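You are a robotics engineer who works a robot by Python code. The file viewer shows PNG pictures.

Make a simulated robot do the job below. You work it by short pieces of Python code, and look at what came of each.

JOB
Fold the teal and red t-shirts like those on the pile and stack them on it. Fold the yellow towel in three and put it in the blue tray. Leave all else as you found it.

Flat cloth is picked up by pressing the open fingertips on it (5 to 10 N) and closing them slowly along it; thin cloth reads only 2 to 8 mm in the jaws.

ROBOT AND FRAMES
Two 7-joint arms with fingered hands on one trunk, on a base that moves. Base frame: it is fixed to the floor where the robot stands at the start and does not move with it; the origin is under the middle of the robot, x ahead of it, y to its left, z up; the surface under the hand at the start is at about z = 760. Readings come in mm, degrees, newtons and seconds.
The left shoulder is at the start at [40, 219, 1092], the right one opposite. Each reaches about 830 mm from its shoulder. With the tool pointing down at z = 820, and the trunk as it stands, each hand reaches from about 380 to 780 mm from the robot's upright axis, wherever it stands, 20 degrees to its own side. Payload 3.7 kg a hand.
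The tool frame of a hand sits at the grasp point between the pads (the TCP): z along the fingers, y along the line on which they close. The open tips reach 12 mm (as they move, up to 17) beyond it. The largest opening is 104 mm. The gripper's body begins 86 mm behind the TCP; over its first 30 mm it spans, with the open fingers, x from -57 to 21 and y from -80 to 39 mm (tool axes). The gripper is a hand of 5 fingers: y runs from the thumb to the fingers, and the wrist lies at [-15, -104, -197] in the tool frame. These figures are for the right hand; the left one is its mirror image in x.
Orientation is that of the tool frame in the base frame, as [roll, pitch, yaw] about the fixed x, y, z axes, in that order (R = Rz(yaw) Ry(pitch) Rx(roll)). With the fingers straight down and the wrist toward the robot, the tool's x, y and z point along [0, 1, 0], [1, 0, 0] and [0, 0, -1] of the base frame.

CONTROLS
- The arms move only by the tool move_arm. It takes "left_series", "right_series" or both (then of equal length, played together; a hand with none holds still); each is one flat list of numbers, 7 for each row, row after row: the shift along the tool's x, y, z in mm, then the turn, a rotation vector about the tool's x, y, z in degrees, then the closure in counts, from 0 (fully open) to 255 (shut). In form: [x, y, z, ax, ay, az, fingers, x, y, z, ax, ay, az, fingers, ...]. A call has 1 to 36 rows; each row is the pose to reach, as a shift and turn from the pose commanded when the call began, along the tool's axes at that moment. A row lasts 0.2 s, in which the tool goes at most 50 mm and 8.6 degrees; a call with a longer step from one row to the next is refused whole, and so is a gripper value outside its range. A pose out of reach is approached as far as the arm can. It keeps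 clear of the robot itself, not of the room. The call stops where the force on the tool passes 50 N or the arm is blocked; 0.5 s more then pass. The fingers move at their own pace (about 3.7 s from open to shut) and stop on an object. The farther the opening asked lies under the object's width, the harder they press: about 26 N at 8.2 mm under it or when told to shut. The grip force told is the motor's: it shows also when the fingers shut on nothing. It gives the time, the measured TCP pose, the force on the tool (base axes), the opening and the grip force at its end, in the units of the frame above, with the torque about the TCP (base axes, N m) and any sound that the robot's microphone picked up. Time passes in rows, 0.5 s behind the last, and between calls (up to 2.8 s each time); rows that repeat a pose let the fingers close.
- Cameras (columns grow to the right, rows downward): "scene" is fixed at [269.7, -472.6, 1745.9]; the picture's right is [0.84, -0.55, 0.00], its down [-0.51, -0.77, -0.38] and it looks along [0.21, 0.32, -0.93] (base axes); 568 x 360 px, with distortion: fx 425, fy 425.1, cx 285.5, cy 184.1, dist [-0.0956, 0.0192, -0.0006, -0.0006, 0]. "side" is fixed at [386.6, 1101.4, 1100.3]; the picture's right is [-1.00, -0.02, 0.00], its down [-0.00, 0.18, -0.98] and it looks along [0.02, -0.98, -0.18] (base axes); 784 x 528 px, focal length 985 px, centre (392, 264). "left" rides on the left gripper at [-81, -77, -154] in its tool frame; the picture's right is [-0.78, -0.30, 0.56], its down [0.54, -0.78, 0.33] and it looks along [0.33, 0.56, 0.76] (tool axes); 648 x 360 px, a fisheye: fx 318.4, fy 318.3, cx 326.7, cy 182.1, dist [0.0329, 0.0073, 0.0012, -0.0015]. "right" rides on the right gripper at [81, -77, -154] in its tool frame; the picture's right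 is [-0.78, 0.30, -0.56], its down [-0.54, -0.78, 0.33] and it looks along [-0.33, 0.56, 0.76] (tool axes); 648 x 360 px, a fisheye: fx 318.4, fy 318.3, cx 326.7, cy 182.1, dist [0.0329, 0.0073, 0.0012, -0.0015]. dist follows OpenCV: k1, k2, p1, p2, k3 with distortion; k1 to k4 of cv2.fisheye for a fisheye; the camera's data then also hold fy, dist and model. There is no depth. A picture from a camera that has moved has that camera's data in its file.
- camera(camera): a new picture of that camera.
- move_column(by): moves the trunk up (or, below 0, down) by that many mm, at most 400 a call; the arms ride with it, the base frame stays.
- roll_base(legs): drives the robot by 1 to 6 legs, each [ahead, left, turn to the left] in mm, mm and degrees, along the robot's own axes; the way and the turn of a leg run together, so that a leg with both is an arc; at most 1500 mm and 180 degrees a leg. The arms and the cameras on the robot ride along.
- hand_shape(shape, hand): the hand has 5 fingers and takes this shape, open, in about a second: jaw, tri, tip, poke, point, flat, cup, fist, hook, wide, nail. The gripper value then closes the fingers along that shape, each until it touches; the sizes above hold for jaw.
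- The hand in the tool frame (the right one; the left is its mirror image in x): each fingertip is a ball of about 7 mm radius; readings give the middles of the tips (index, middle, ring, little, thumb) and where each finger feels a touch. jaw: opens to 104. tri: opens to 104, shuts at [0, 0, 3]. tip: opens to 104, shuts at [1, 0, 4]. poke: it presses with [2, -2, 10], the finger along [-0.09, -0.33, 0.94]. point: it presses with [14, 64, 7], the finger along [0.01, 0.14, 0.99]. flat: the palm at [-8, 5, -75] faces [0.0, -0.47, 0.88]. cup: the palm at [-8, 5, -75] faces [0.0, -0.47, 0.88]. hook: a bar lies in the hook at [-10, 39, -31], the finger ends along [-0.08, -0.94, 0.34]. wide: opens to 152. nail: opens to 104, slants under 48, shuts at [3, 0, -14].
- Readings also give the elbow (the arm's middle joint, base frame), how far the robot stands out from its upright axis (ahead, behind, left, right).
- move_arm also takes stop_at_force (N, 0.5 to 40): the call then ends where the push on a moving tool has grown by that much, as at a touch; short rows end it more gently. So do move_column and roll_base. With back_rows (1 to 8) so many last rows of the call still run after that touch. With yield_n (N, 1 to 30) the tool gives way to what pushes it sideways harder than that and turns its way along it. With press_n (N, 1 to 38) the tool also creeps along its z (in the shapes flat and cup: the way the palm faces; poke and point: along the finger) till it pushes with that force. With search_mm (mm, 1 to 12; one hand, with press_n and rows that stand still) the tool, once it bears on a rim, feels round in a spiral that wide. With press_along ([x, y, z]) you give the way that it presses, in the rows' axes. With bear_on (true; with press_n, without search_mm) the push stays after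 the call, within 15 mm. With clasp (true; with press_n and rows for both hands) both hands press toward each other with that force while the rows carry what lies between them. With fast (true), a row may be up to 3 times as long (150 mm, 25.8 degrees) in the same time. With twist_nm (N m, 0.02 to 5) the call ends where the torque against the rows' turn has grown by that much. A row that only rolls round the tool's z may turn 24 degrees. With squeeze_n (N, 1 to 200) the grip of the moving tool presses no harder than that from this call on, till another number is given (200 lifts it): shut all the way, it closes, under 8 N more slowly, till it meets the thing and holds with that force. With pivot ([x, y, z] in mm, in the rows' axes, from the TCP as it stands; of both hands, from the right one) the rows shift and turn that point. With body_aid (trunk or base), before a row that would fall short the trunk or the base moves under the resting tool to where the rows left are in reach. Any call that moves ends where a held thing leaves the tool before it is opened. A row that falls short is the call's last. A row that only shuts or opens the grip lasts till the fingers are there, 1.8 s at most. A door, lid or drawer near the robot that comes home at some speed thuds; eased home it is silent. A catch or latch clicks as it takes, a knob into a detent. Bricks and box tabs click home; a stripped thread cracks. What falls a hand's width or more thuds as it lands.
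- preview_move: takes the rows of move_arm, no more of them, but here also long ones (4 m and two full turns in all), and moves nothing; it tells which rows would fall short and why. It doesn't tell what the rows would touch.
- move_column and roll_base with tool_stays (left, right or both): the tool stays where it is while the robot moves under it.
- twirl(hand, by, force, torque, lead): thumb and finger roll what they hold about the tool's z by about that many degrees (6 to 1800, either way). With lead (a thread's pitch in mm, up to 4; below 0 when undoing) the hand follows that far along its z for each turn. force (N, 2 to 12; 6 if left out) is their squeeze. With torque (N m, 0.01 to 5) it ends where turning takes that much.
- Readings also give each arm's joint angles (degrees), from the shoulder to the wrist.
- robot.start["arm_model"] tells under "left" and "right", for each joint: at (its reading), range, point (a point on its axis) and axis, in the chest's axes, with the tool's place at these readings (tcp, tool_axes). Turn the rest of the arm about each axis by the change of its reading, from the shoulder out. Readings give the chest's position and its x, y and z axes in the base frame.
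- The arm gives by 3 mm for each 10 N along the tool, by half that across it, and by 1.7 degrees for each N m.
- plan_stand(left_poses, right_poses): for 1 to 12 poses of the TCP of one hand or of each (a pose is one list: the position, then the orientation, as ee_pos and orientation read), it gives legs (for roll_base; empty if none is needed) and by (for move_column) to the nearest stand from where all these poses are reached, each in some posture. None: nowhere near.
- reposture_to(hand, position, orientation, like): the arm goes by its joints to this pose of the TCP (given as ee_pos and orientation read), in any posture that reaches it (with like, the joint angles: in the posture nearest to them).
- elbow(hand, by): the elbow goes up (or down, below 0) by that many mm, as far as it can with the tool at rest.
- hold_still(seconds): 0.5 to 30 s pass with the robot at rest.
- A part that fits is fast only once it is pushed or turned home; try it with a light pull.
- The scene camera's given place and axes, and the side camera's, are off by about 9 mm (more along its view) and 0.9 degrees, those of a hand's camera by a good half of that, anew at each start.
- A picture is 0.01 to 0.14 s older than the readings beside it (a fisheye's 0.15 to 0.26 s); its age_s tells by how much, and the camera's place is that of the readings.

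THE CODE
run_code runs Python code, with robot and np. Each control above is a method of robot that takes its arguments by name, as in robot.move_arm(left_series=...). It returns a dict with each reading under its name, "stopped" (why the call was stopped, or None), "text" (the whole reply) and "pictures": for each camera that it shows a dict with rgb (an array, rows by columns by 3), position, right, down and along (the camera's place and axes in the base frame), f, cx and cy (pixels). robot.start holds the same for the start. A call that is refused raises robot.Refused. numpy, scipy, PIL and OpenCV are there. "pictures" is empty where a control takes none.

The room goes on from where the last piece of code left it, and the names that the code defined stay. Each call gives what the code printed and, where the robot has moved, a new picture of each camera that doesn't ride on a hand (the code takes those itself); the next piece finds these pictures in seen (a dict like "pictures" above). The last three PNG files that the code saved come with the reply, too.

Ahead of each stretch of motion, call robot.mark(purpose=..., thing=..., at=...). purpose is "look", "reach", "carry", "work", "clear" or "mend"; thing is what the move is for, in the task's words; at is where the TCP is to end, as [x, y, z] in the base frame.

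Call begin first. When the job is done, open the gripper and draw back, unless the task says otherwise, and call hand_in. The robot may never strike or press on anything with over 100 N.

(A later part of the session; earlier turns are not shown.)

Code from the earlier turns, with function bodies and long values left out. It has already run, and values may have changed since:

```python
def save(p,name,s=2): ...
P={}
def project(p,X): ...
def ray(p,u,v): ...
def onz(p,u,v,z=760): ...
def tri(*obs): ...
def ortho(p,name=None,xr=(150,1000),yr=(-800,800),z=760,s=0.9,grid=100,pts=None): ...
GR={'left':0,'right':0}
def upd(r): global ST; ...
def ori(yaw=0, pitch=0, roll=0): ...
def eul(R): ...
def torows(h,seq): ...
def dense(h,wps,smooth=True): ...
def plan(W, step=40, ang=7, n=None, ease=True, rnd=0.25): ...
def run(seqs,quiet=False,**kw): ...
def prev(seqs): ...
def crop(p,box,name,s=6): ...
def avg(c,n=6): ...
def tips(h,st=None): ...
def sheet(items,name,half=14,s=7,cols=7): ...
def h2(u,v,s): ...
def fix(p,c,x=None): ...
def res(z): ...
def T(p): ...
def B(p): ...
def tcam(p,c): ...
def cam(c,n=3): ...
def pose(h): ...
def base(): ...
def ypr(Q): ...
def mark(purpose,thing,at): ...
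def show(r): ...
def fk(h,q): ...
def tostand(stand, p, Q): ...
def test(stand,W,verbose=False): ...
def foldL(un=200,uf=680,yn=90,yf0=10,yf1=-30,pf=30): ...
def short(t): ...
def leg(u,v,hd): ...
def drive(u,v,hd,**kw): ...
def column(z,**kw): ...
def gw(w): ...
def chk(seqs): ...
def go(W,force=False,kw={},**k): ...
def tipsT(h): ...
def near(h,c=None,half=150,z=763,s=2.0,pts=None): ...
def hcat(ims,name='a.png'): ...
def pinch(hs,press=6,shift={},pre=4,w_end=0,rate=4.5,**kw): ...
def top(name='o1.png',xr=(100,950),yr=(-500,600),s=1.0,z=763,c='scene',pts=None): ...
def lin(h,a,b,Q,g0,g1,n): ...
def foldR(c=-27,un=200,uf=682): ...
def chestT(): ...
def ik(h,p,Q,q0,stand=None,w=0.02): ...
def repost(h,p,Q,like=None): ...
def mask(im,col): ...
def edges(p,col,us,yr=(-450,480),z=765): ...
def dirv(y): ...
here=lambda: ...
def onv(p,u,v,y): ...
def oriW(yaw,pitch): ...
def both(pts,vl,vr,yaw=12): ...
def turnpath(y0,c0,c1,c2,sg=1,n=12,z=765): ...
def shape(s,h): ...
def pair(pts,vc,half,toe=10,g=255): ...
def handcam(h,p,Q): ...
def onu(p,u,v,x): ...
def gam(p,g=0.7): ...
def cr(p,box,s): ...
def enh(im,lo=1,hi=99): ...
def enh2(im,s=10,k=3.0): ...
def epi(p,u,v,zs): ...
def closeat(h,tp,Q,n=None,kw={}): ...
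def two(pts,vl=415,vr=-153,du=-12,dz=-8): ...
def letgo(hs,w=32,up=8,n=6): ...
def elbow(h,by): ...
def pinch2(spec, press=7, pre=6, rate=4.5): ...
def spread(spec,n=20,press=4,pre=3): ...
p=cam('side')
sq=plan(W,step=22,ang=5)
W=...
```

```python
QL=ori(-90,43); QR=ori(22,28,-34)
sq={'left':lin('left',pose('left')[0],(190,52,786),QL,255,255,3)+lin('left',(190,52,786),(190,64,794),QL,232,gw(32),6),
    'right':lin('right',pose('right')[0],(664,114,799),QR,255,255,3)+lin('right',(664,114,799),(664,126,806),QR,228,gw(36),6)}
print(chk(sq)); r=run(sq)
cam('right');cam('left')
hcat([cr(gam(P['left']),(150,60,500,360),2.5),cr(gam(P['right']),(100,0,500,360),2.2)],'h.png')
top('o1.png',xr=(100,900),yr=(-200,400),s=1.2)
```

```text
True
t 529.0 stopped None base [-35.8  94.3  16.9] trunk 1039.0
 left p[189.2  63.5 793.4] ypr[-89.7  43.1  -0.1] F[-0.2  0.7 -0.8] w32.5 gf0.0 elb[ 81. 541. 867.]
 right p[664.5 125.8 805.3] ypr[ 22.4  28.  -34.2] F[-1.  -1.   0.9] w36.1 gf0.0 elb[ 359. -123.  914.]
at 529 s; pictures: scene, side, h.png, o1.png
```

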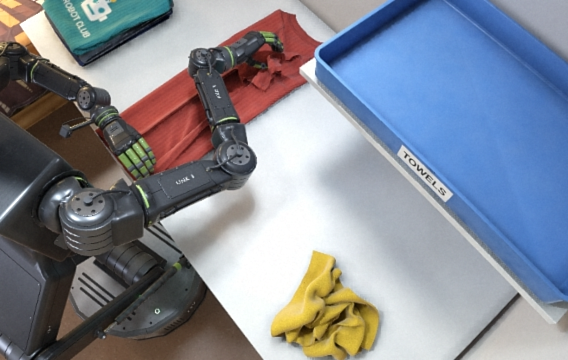

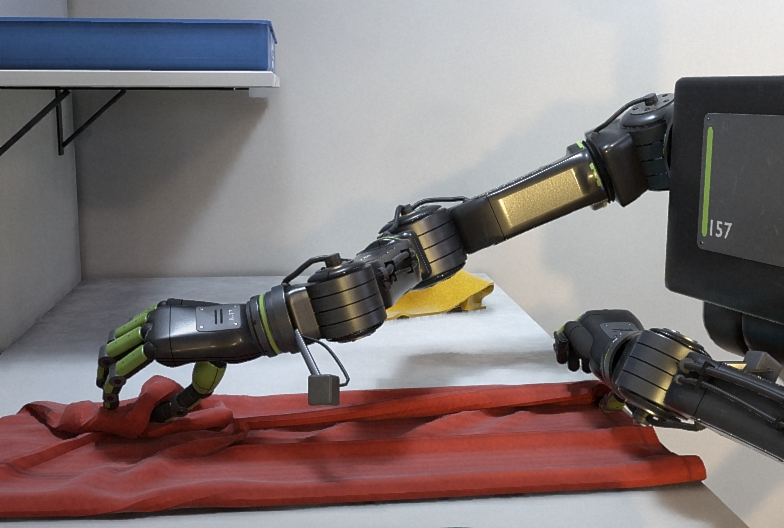

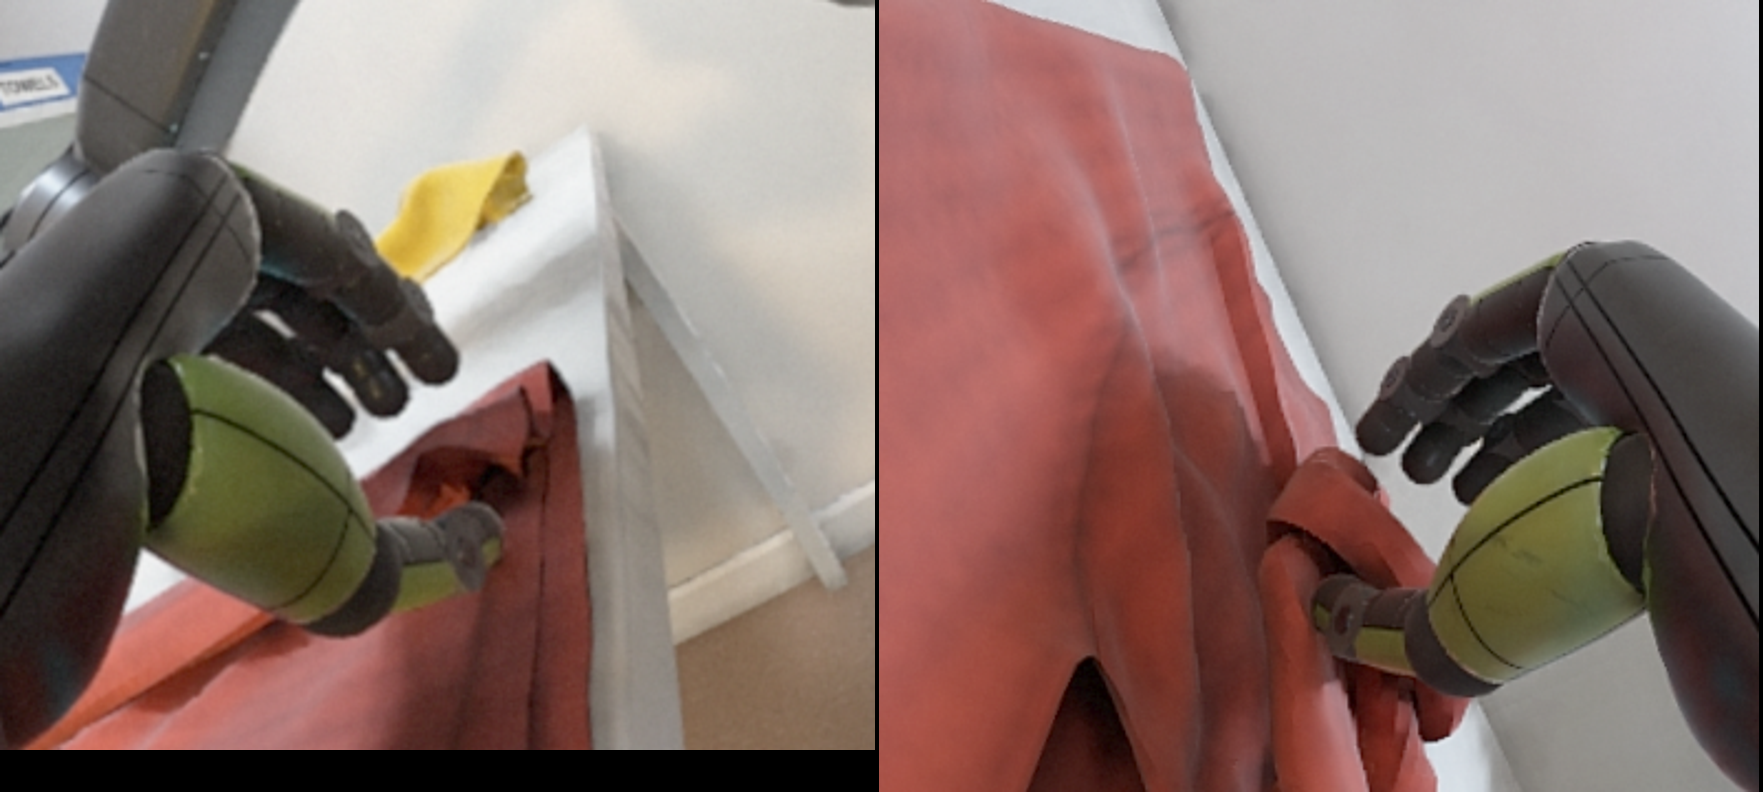

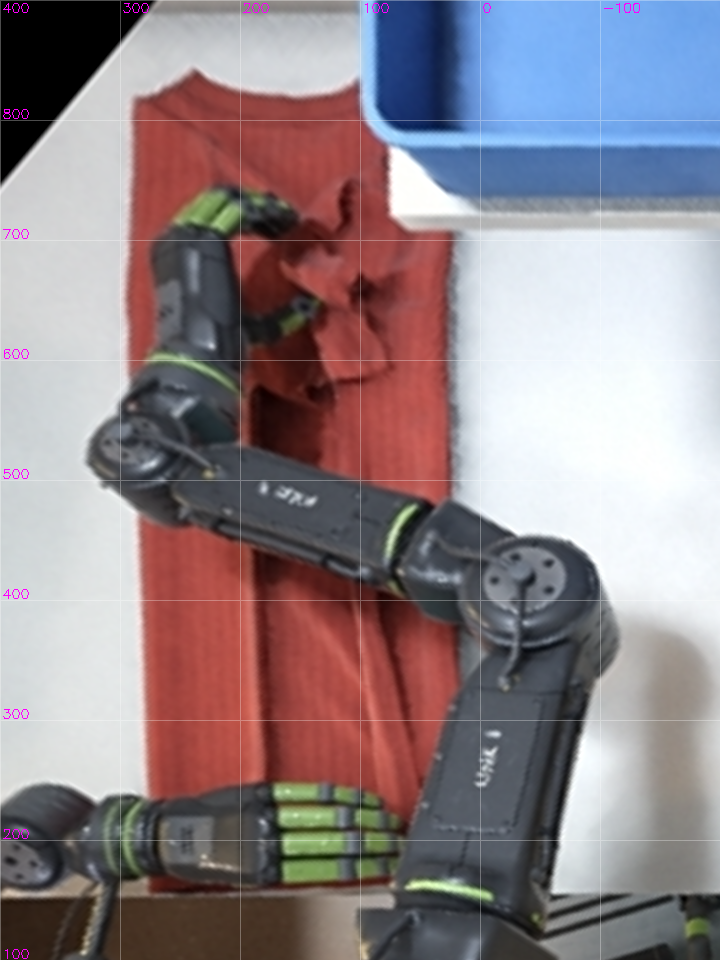

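```python
mark('reach','red t-shirt right sleeve and hem curls',(650,75,838))
W={'left':[((190,66,818),ori(-90,36),gw(32)),((194,50,832),ori(-90,16),215),((195,35,826),ori(-90,1),236)],
   'right':[((662,130,838),ori(28,24,-30),gw(36)),((655,105,848),ori(58,12,-16),200),((650,75,840),ori(88,5,-6),236)]}
r=go(W,step=30,ang=7.5)
cam('right',5);cam('left',5)
hcat([cr(gam(P['left']),(150,60,500,360),2.5),cr(gam(P['right']),(100,0,500,360),2.2)],'h.png')
hcat([top(None,xr=(100,900),yr=(-100,400),s=1.2),near('right',(660,110),130,z=775,s=3),near('left',(240,70),110,z=768,s=2.4)],'o1.png')
```

```text
t 532.1 stopped None base [-35.8  94.3  16.9] trunk 1039.4
 left p[195.6  34.5 826.2] ypr[-90.1   0.9   0.3] F[-0.3  0.4 -0.6] w7.5 gf0.0 elb[ 235.  434. 1053.]
 right p[650.1  74.  840.1] ypr[88.   5.2 -5.8] F[-0.5  0.1 -0.2] w10.4 gf0.1 elb[ 375. -170.  992.]
at 532 s; pictures: scene, side, h.png, o1.png
```

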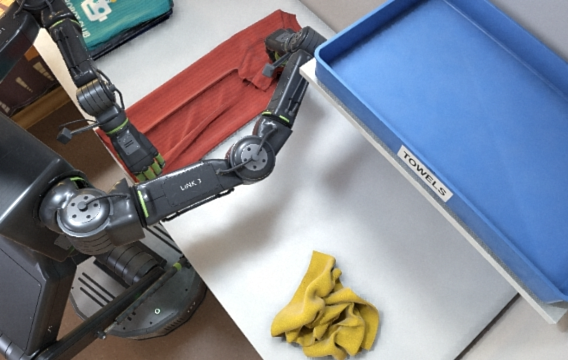

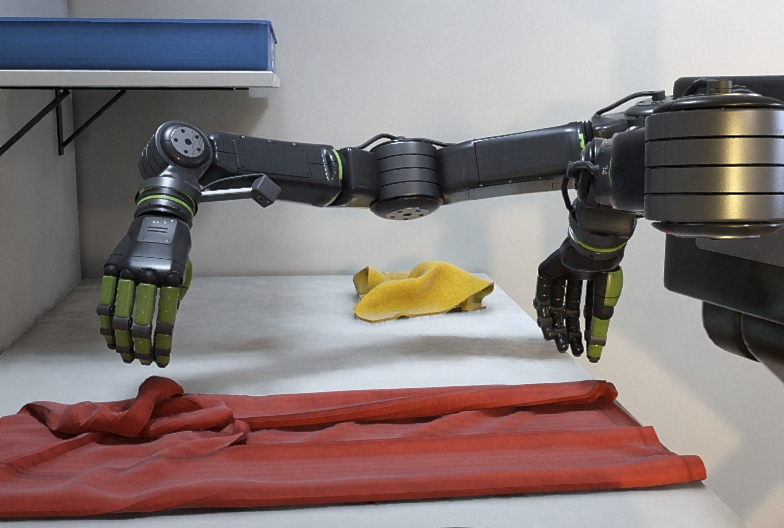

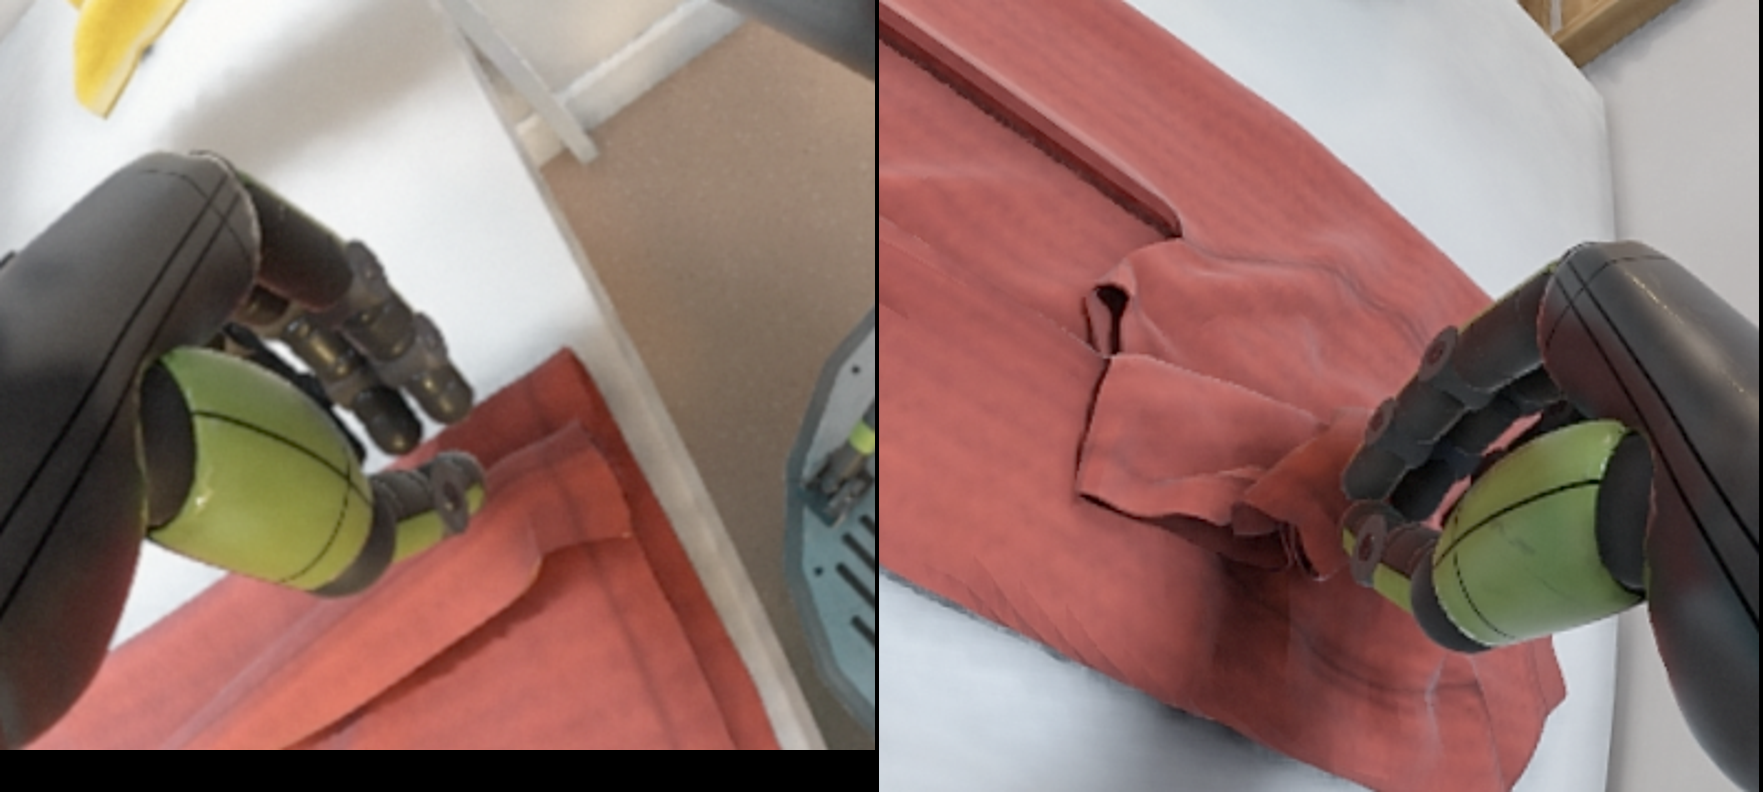

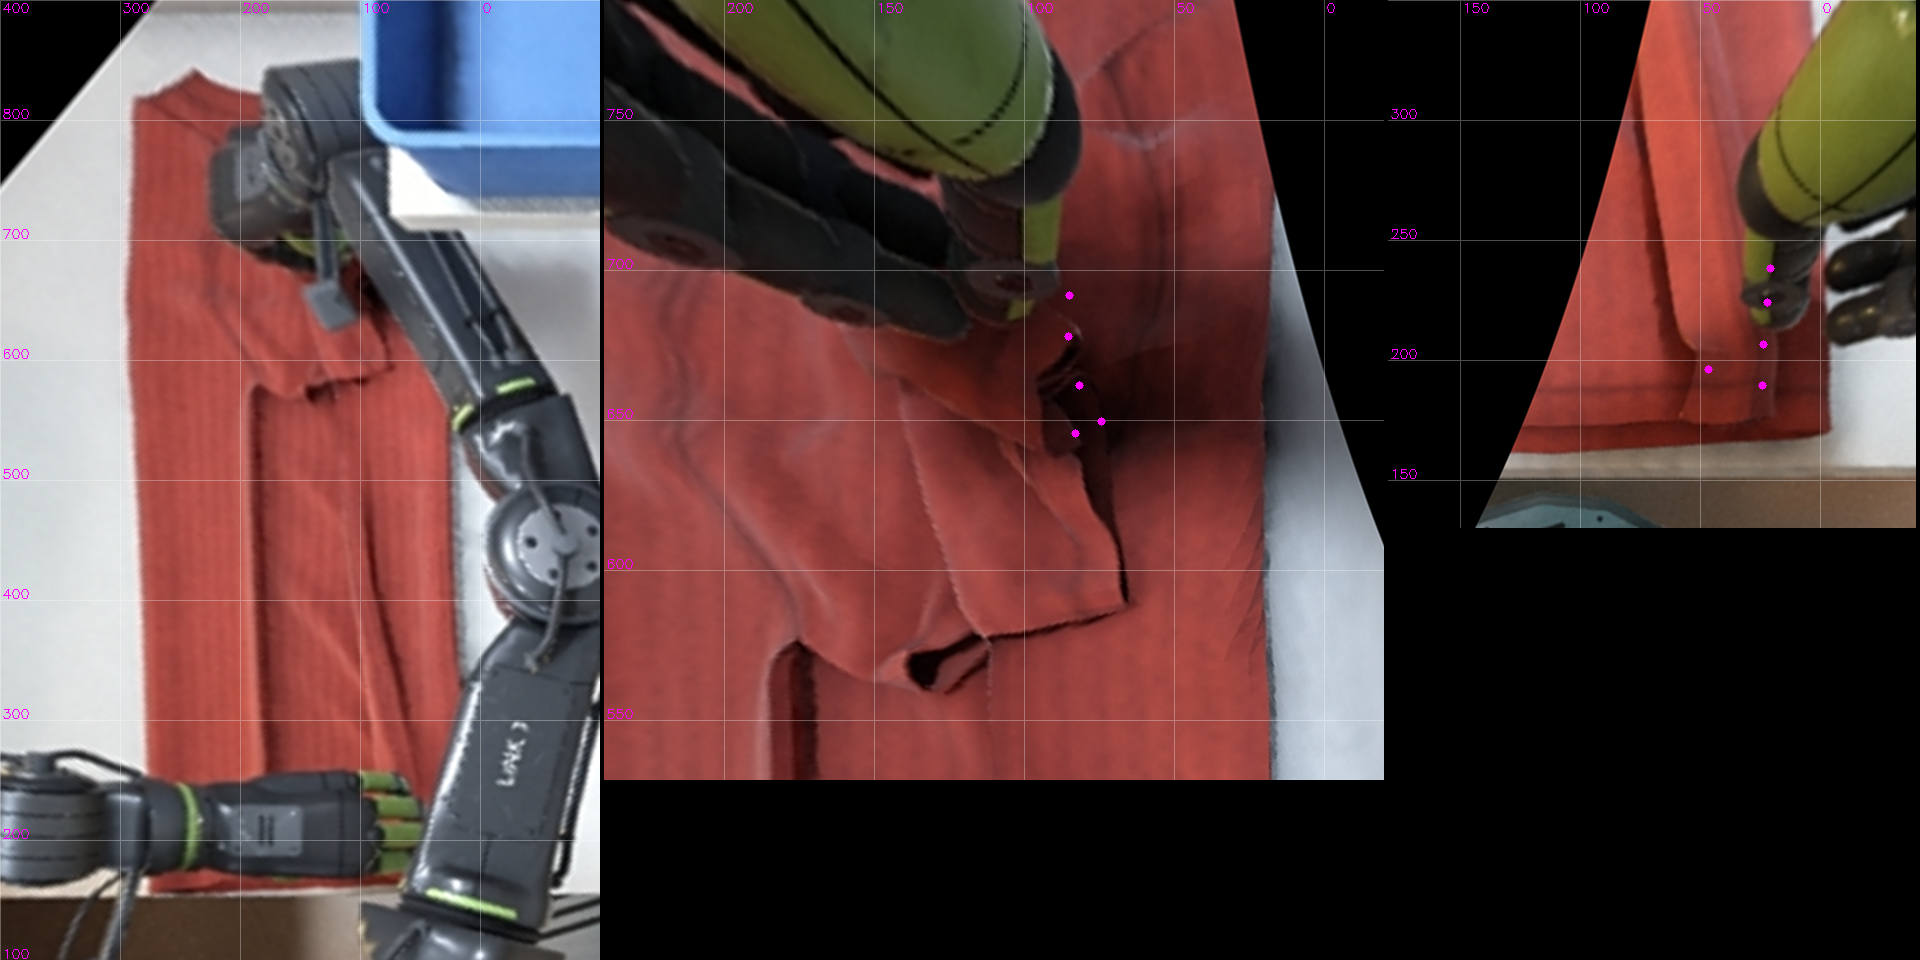

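```python
mark('work','red t-shirt right sleeve and hem curls',(640,95,780))
W={'left':[((196,20,806),ori(-90,0),238),((197,14,784),ori(-90,0),238)],
   'right':[((643,50,815),ori(88,5,-6),238),((639,47,786),ori(88,5,-6),238)]}
r=go(W,step=18,rnd=0.15)
r=spread({'left':(ori(-90,0),'f',74),'right':(ori(88,5,-6),'t',104)},n=20,press=4,pre=5)
cam('right',5);cam('left',5)
hcat([cr(gam(P['left']),(150,60,550,360),2.3),cr(gam(P['right']),(100,0,500,360),2.2)],'h.png')
```

```text
t 534.4 stopped None base [-35.8  94.3  16.9] trunk 1039.4
 left p[196.6  13.2 784.1] ypr[-90.1  -0.   -0.3] F[-0.1  0.2 -0.1] w8.6 gf0.1 elb[ 244.  407. 1025.]
 right p[639.3  47.4 786. ] ypr[87.9  4.8 -6.1] F[-0.4 -0.3  0. ] w6.5 gf0.0 elb[ 361. -198.  962.]
t 540.4 stopped None base [-35.7  94.3  16.9] trunk 1039.6
 left p[196.2  45.7 776.6] ypr[-90.1  -0.3   0.1] F[ 0.3 -0.5  4.7] w76.7 gf0.1 elb[ 233.  439. 1023.]
 right p[641.3  96.  779. ] ypr[88.   4.9 -6. ] F[ 0.1 -1.4  3.9] w96.2 gf0.0 elb[ 370. -159.  959.]
at 545 s; pictures: scene, side, h.png
```

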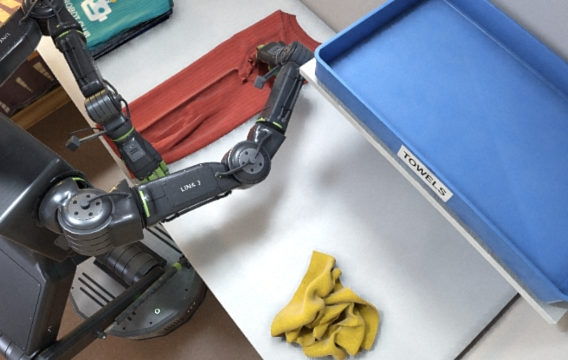

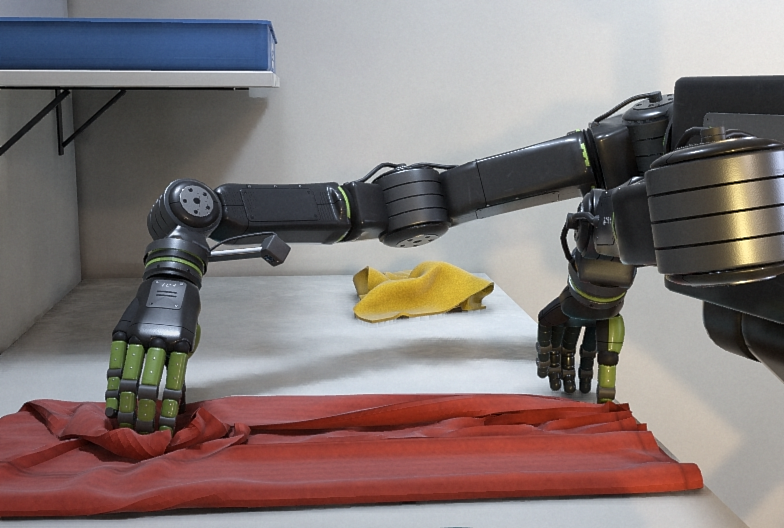

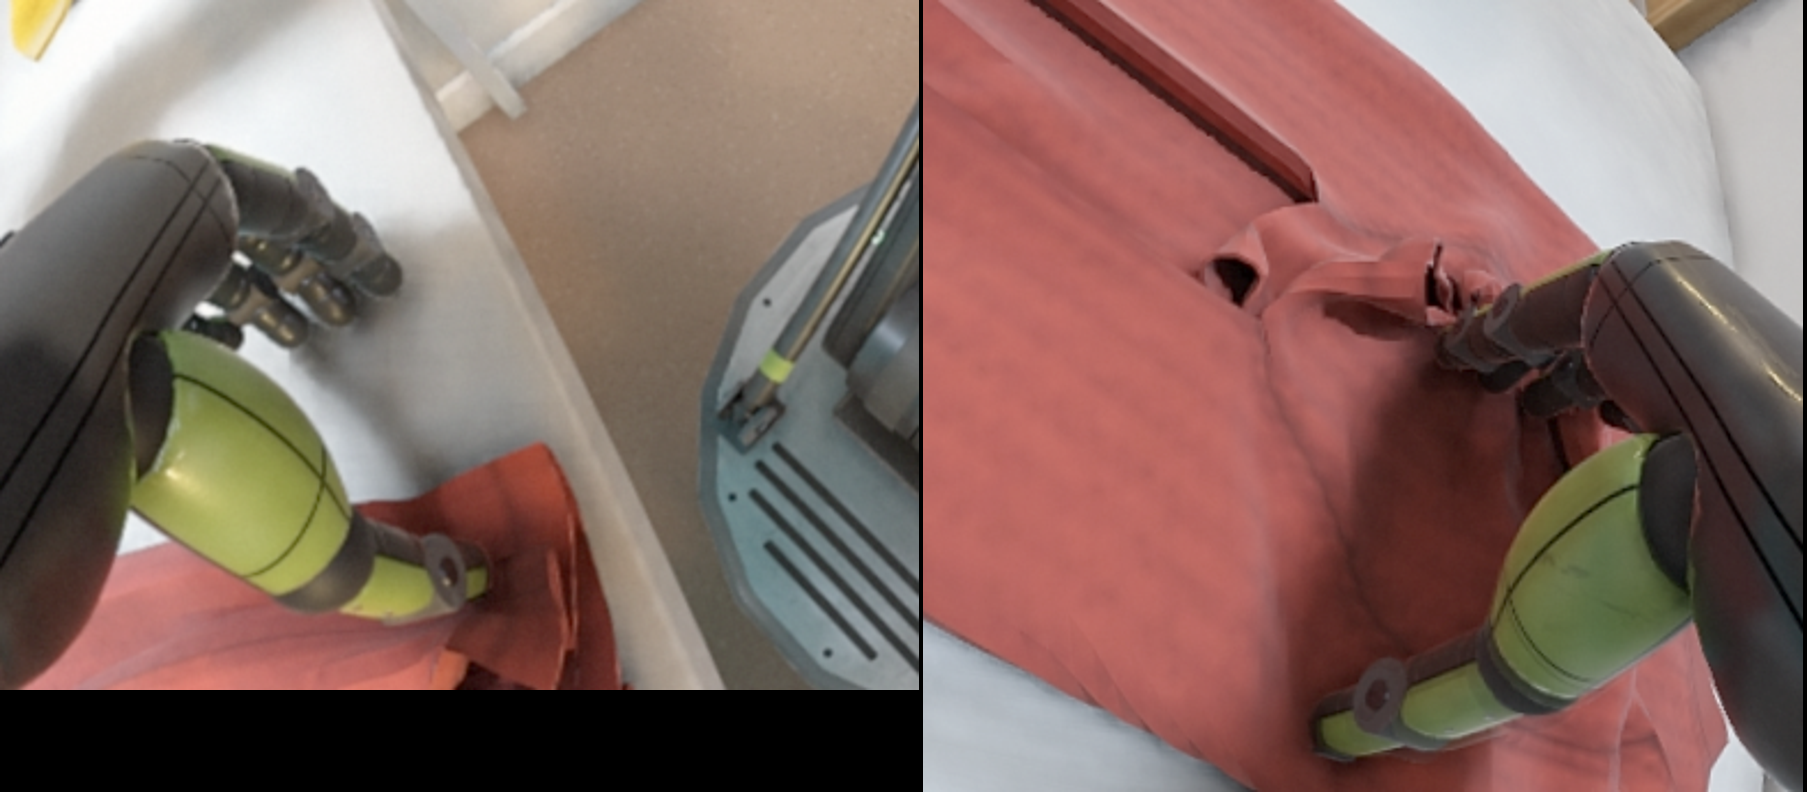

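```python
hcat([top(None,xr=(100,900),yr=(-100,400),s=1.2),near('right',(660,110),130,z=775,s=2.4),near('left',(240,70),110,z=768,s=2.8)],'o1.png')
hcat([cr(gam(cam('side',5)),(400,370,740,510),3),cr(gam(P['side']),(0,370,300,510),3)],'b.png')
print(tipsT('left'),tipsT('right'))
edges(P['scene'],'red',[175,240,280,340,400,500,560,700,760,800],yr=(-300,400))
```

```text
[[190.5   1.7 771.8]
 [207.5   1.6 771.8]
 [224.1   2.2 776.3]
 [239.   -0.8 789.4]
 [196.4  92.3 773.9]] [[637.7 152.4 780.2]
 [654.7 155.5 780.5]
 [670.7 153.5 786.6]
 [684.9 149.1 807.6]
 [637.1  36.2 773.5]]
175 (np.int64(288), np.int64(162), np.int64(126)); 240 None; 280 (np.int64(286), np.int64(52), np.int64(234)); 340 (np.int64(284), np.int64(42), np.int64(242)); 400 (np.int64(284), np.int64(35), np.int64(249)); 500 (np.int64(285), np.int64(31), np.int64(254)); 560 (np.int64(287), np.int64(32), np.int64(255)); 700 (np.int64(287), np.int64(22), np.int64(265)); 760 (np.int64(284), np.int64(160), np.int64(124)); 800 (np.int64(284), np.int64(98), np.int64(186));
at 551 s; pictures: o1.png, b.png
```

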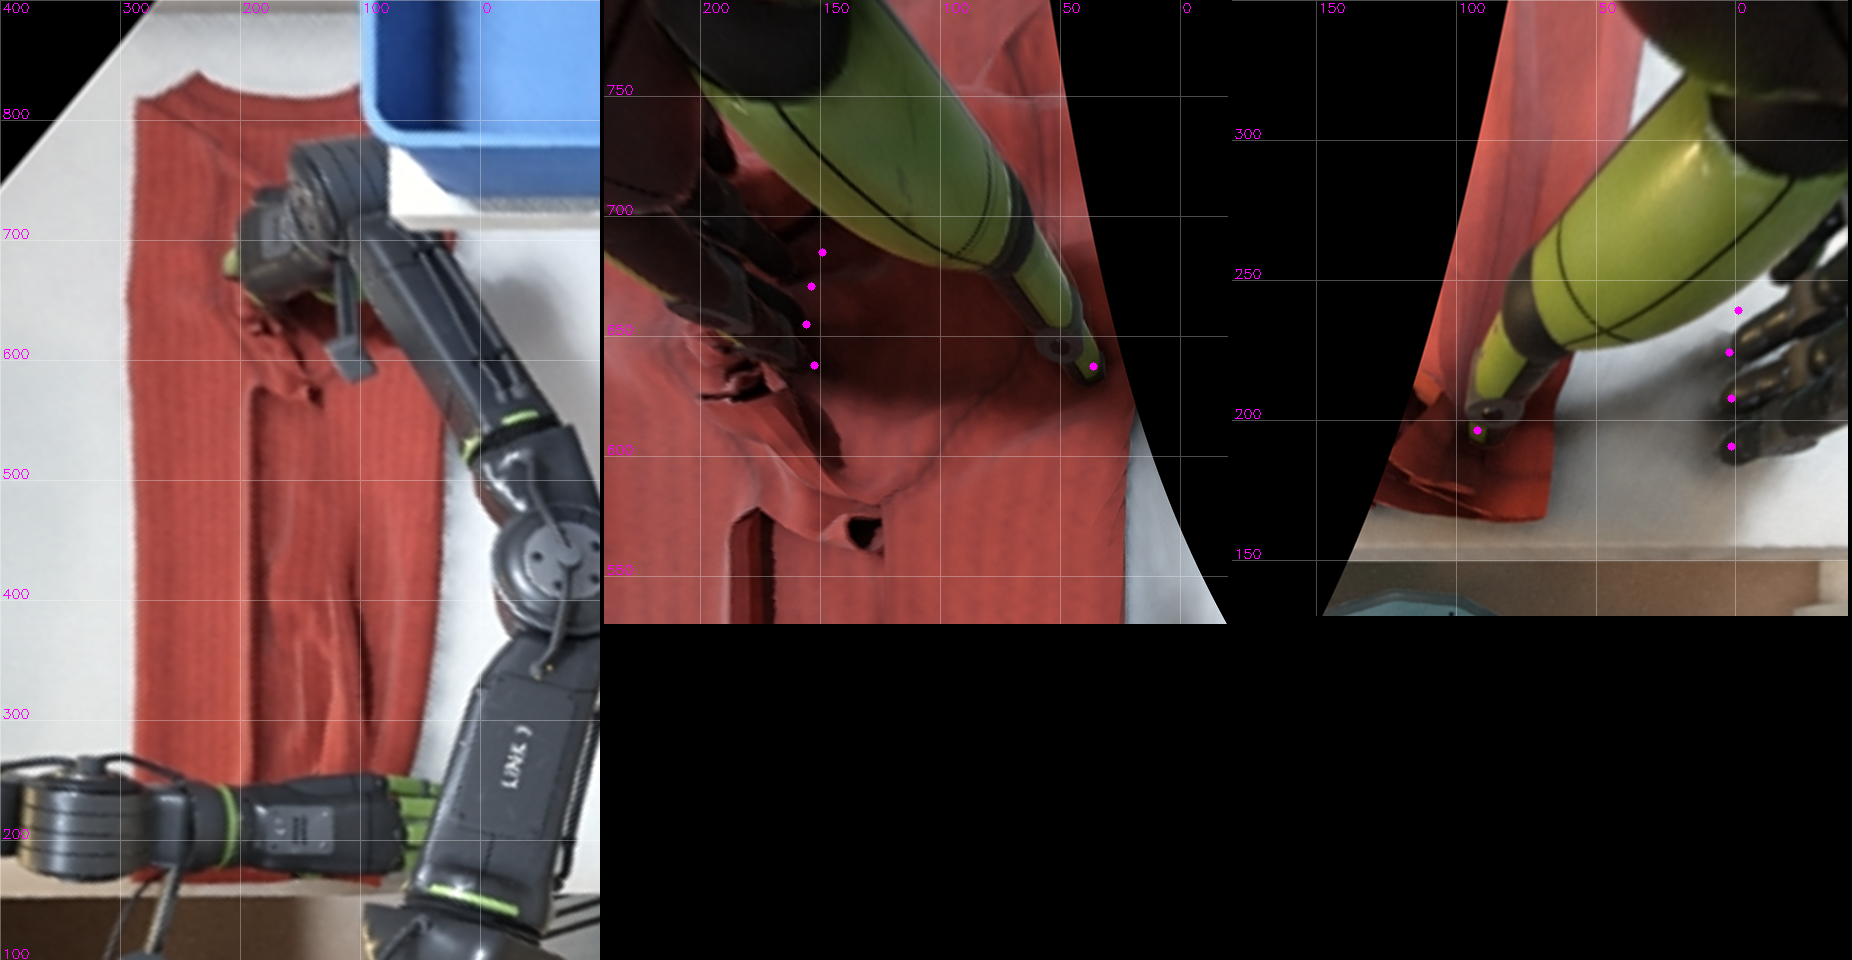

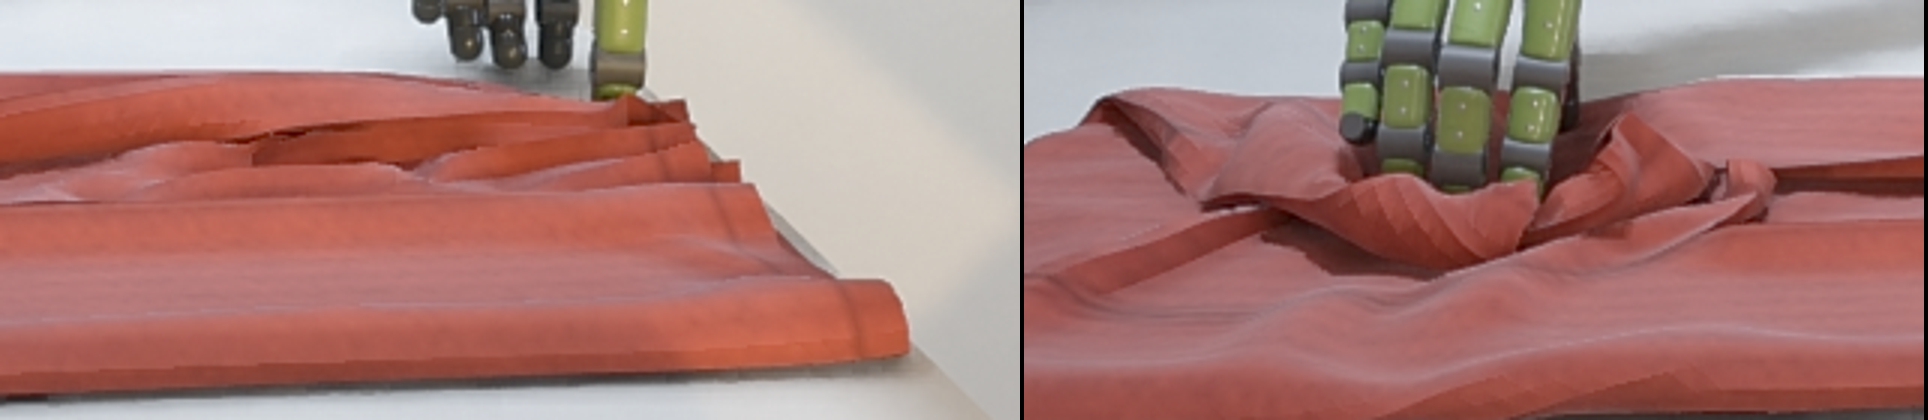

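```python
p,Q=pose('left')
mark('mend','red t-shirt hem corner',p+[0,-55,0])
sq={'left':[(p,Q,GR['left'])]*2+lin('left',p,p+[0,-55,0],Q,GR['left'],GR['left'],10)+[(p+[0,-55,0],Q,GR['left'])]}
assert chk(sq); r=run(sq,press_n=4.5)
p,Q=pose('right')
mark('work','red t-shirt right sleeve',p+[0,50,12])
W={'right':[(p+[-2,1,9],ori(88,1,-5),0),(p+[-8,28,12],ori(88,-1,-4),0),(p+[-10,56,13],ori(88,-1,-4),0)]}
r=go(W,step=9)
cam('right',3);cam('left',3)
hcat([top(None,xr=(100,900),yr=(-100,400),s=1.2),near('right',(660,160),130,z=775,s=2.4),near('left',(240,50),110,z=768,s=2.8)],'o1.png')
hcat([cr(gam(cam('side',5)),(400,370,740,510),3),cr(gam(P['side']),(0,370,300,510),3)],'b.png')
edges(P['scene'],'red',[175,240,280,340,400,500,560,700,760,800],yr=(-300,400))
```

```text
t 554.7 stopped None base [-35.8  94.3  16.9] trunk 1039.6
 left p[196.6  -8.2 776.9] ypr[-90.   -0.4   0.1] F[-0.7  1.7  4.5] w76.2 gf0.0 elb[ 249.  384. 1016.]
 right p[641.1  96.9 778.6] ypr[88.   4.9 -5.9] F[-0.4 -0.8  3.3] w97.2 gf0.0 elb[ 370. -159.  959.]
t 557.6 stopped None base [-35.8  94.3  16.9] trunk 1039.5
 left p[196.8  -8.2 776.9] ypr[-90.   -0.4   0.1] F[-1.   1.3  4.7] w73.8 gf0.1 elb[ 249.  384. 1016.]
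 right p[631.5 153.6 790.6] ypr[87.9 -0.6 -4.4] F[-0.2 -0.3 -0.6] w103.0 gf0.1 elb[ 379. -107.  977.]
175 (np.int64(219), np.int64(92), np.int64(127)); 240 None; 280 (np.int64(286), np.int64(73), np.int64(213)); 340 (np.int64(284), np.int64(63), np.int64(221)); 400 (np.int64(283), np.int64(58), np.int64(225)); 500 (np.int64(285), np.int64(85), np.int64(200)); 560 (np.int64(288), np.int64(110), np.int64(178)); 700 (np.int64(287), np.int64(36), np.int64(251)); 760 (np.int64(284), np.int64(76), np.int64(208)); 800 (np.int64(284), np.int64(98), np.int64(186));
at 558 s; pictures: scene, side, o1.png, b.png
```

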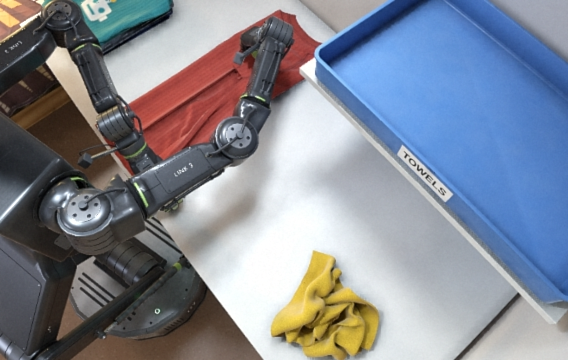

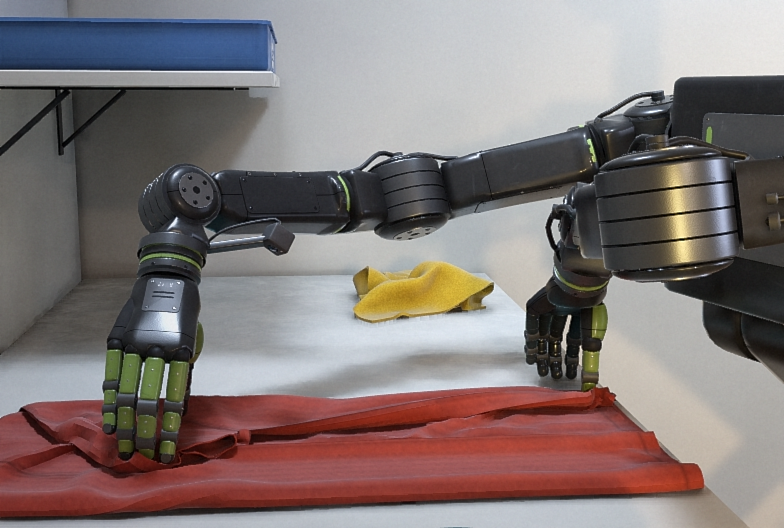

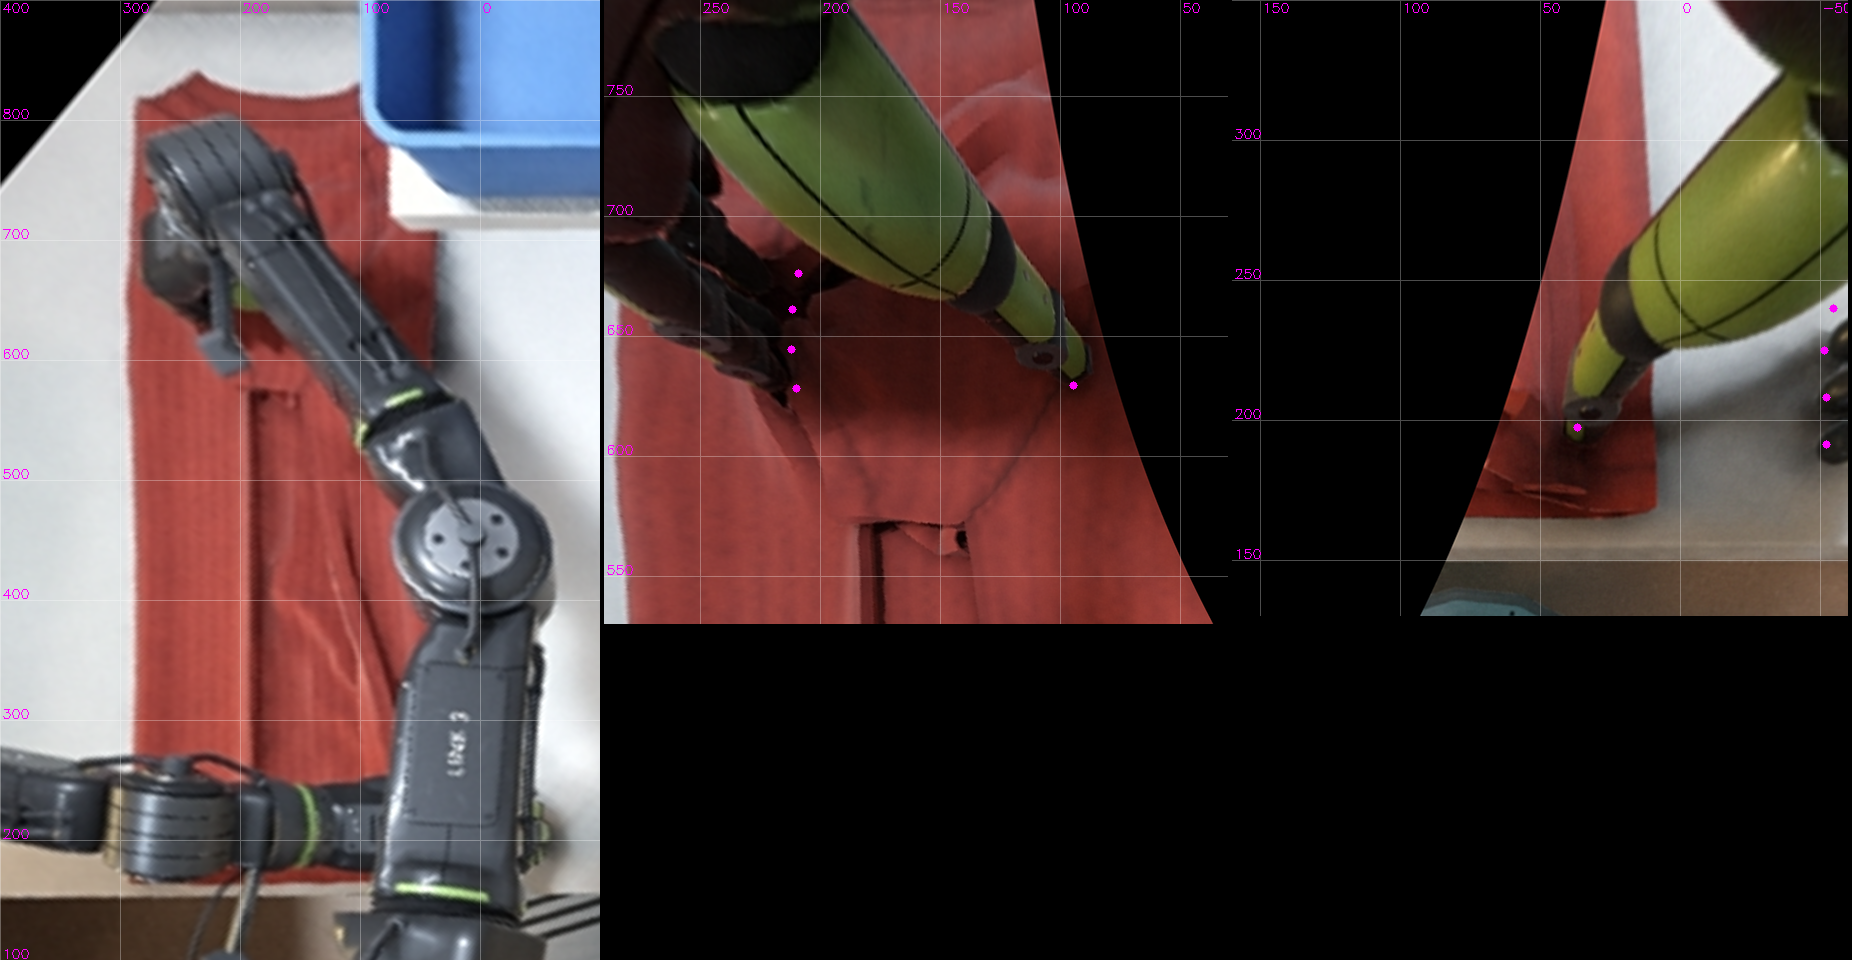

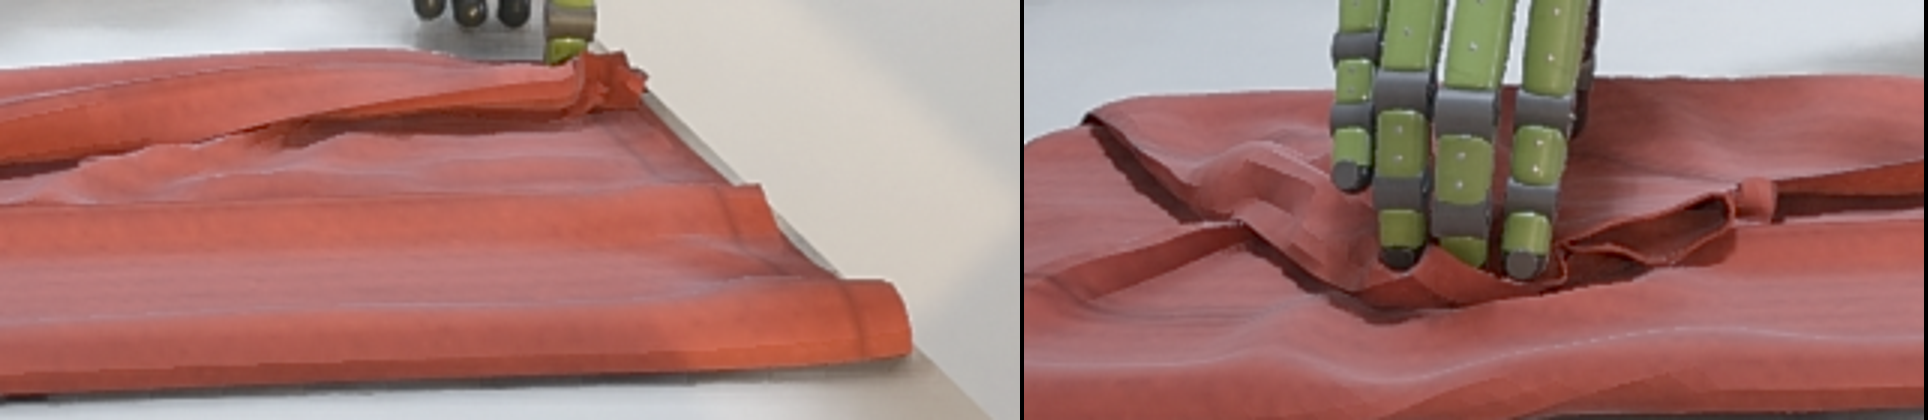

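```python
p,Q=pose('right'); pl,Ql=pose('left')
mark('clear','red t-shirt',p+[0,-20,50])
W={'right':[(p+[0,-8,3],Q,0),(p+[0,-18,20],ori(86,1,-4),20),(p+[0,-30,50],ori(78,4,-4),60)],
   'left':[(pl+[0,0,8],Ql,GR['left']),(pl+[0,0,25],Ql,GR['left']),(pl+[10,20,55],ori(-86,2),GR['left']+20)]}
r=go(W,step=14)
cam('right',3);cam('left',3)
hcat([top(None,xr=(100,900),yr=(-100,400),s=1.2),near('right',(660,160),130,z=775,s=2.4),near('left',(240,50),110,z=768,s=2.8)],'o1.png')
hcat([cr(gam(cam('side',5)),(400,370,740,510),3),cr(gam(P['side']),(0,370,300,510),3)],'b.png')
edges(P['scene'],'red',[175,240,280,340,400,500,560,700,760,800],yr=(-300,400))
```

```text
t 559.7 stopped None base [-35.8  94.3  16.9] trunk 1039.5
 left p[206.9  12.1 830.1] ypr[-86.1   2.2   0.2] F[-0.2  0.2 -0.4] w66.3 gf0.1 elb[ 241.  417. 1042.]
 right p[631.8 123.  840.3] ypr[78.   3.8 -3.7] F[-0.3  0.  -0.5] w75.4 gf0.0 elb[ 375. -165.  986.]
175 (np.int64(288), np.int64(64), np.int64(224)); 240 None; 280 (np.int64(286), np.int64(31), np.int64(255)); 340 (np.int64(284), np.int64(26), np.int64(258)); 400 (np.int64(283), np.int64(28), np.int64(255)); 500 (np.int64(285), np.int64(31), np.int64(254)); 560 (np.int64(288), np.int64(66), np.int64(222)); 700 (np.int64(95), np.int64(36), np.int64(59)); 760 (np.int64(284), np.int64(76), np.int64(208)); 800 (np.int64(284), np.int64(98), np.int64(186));
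at 560 s; pictures: scene, side, o1.png, b.png
```

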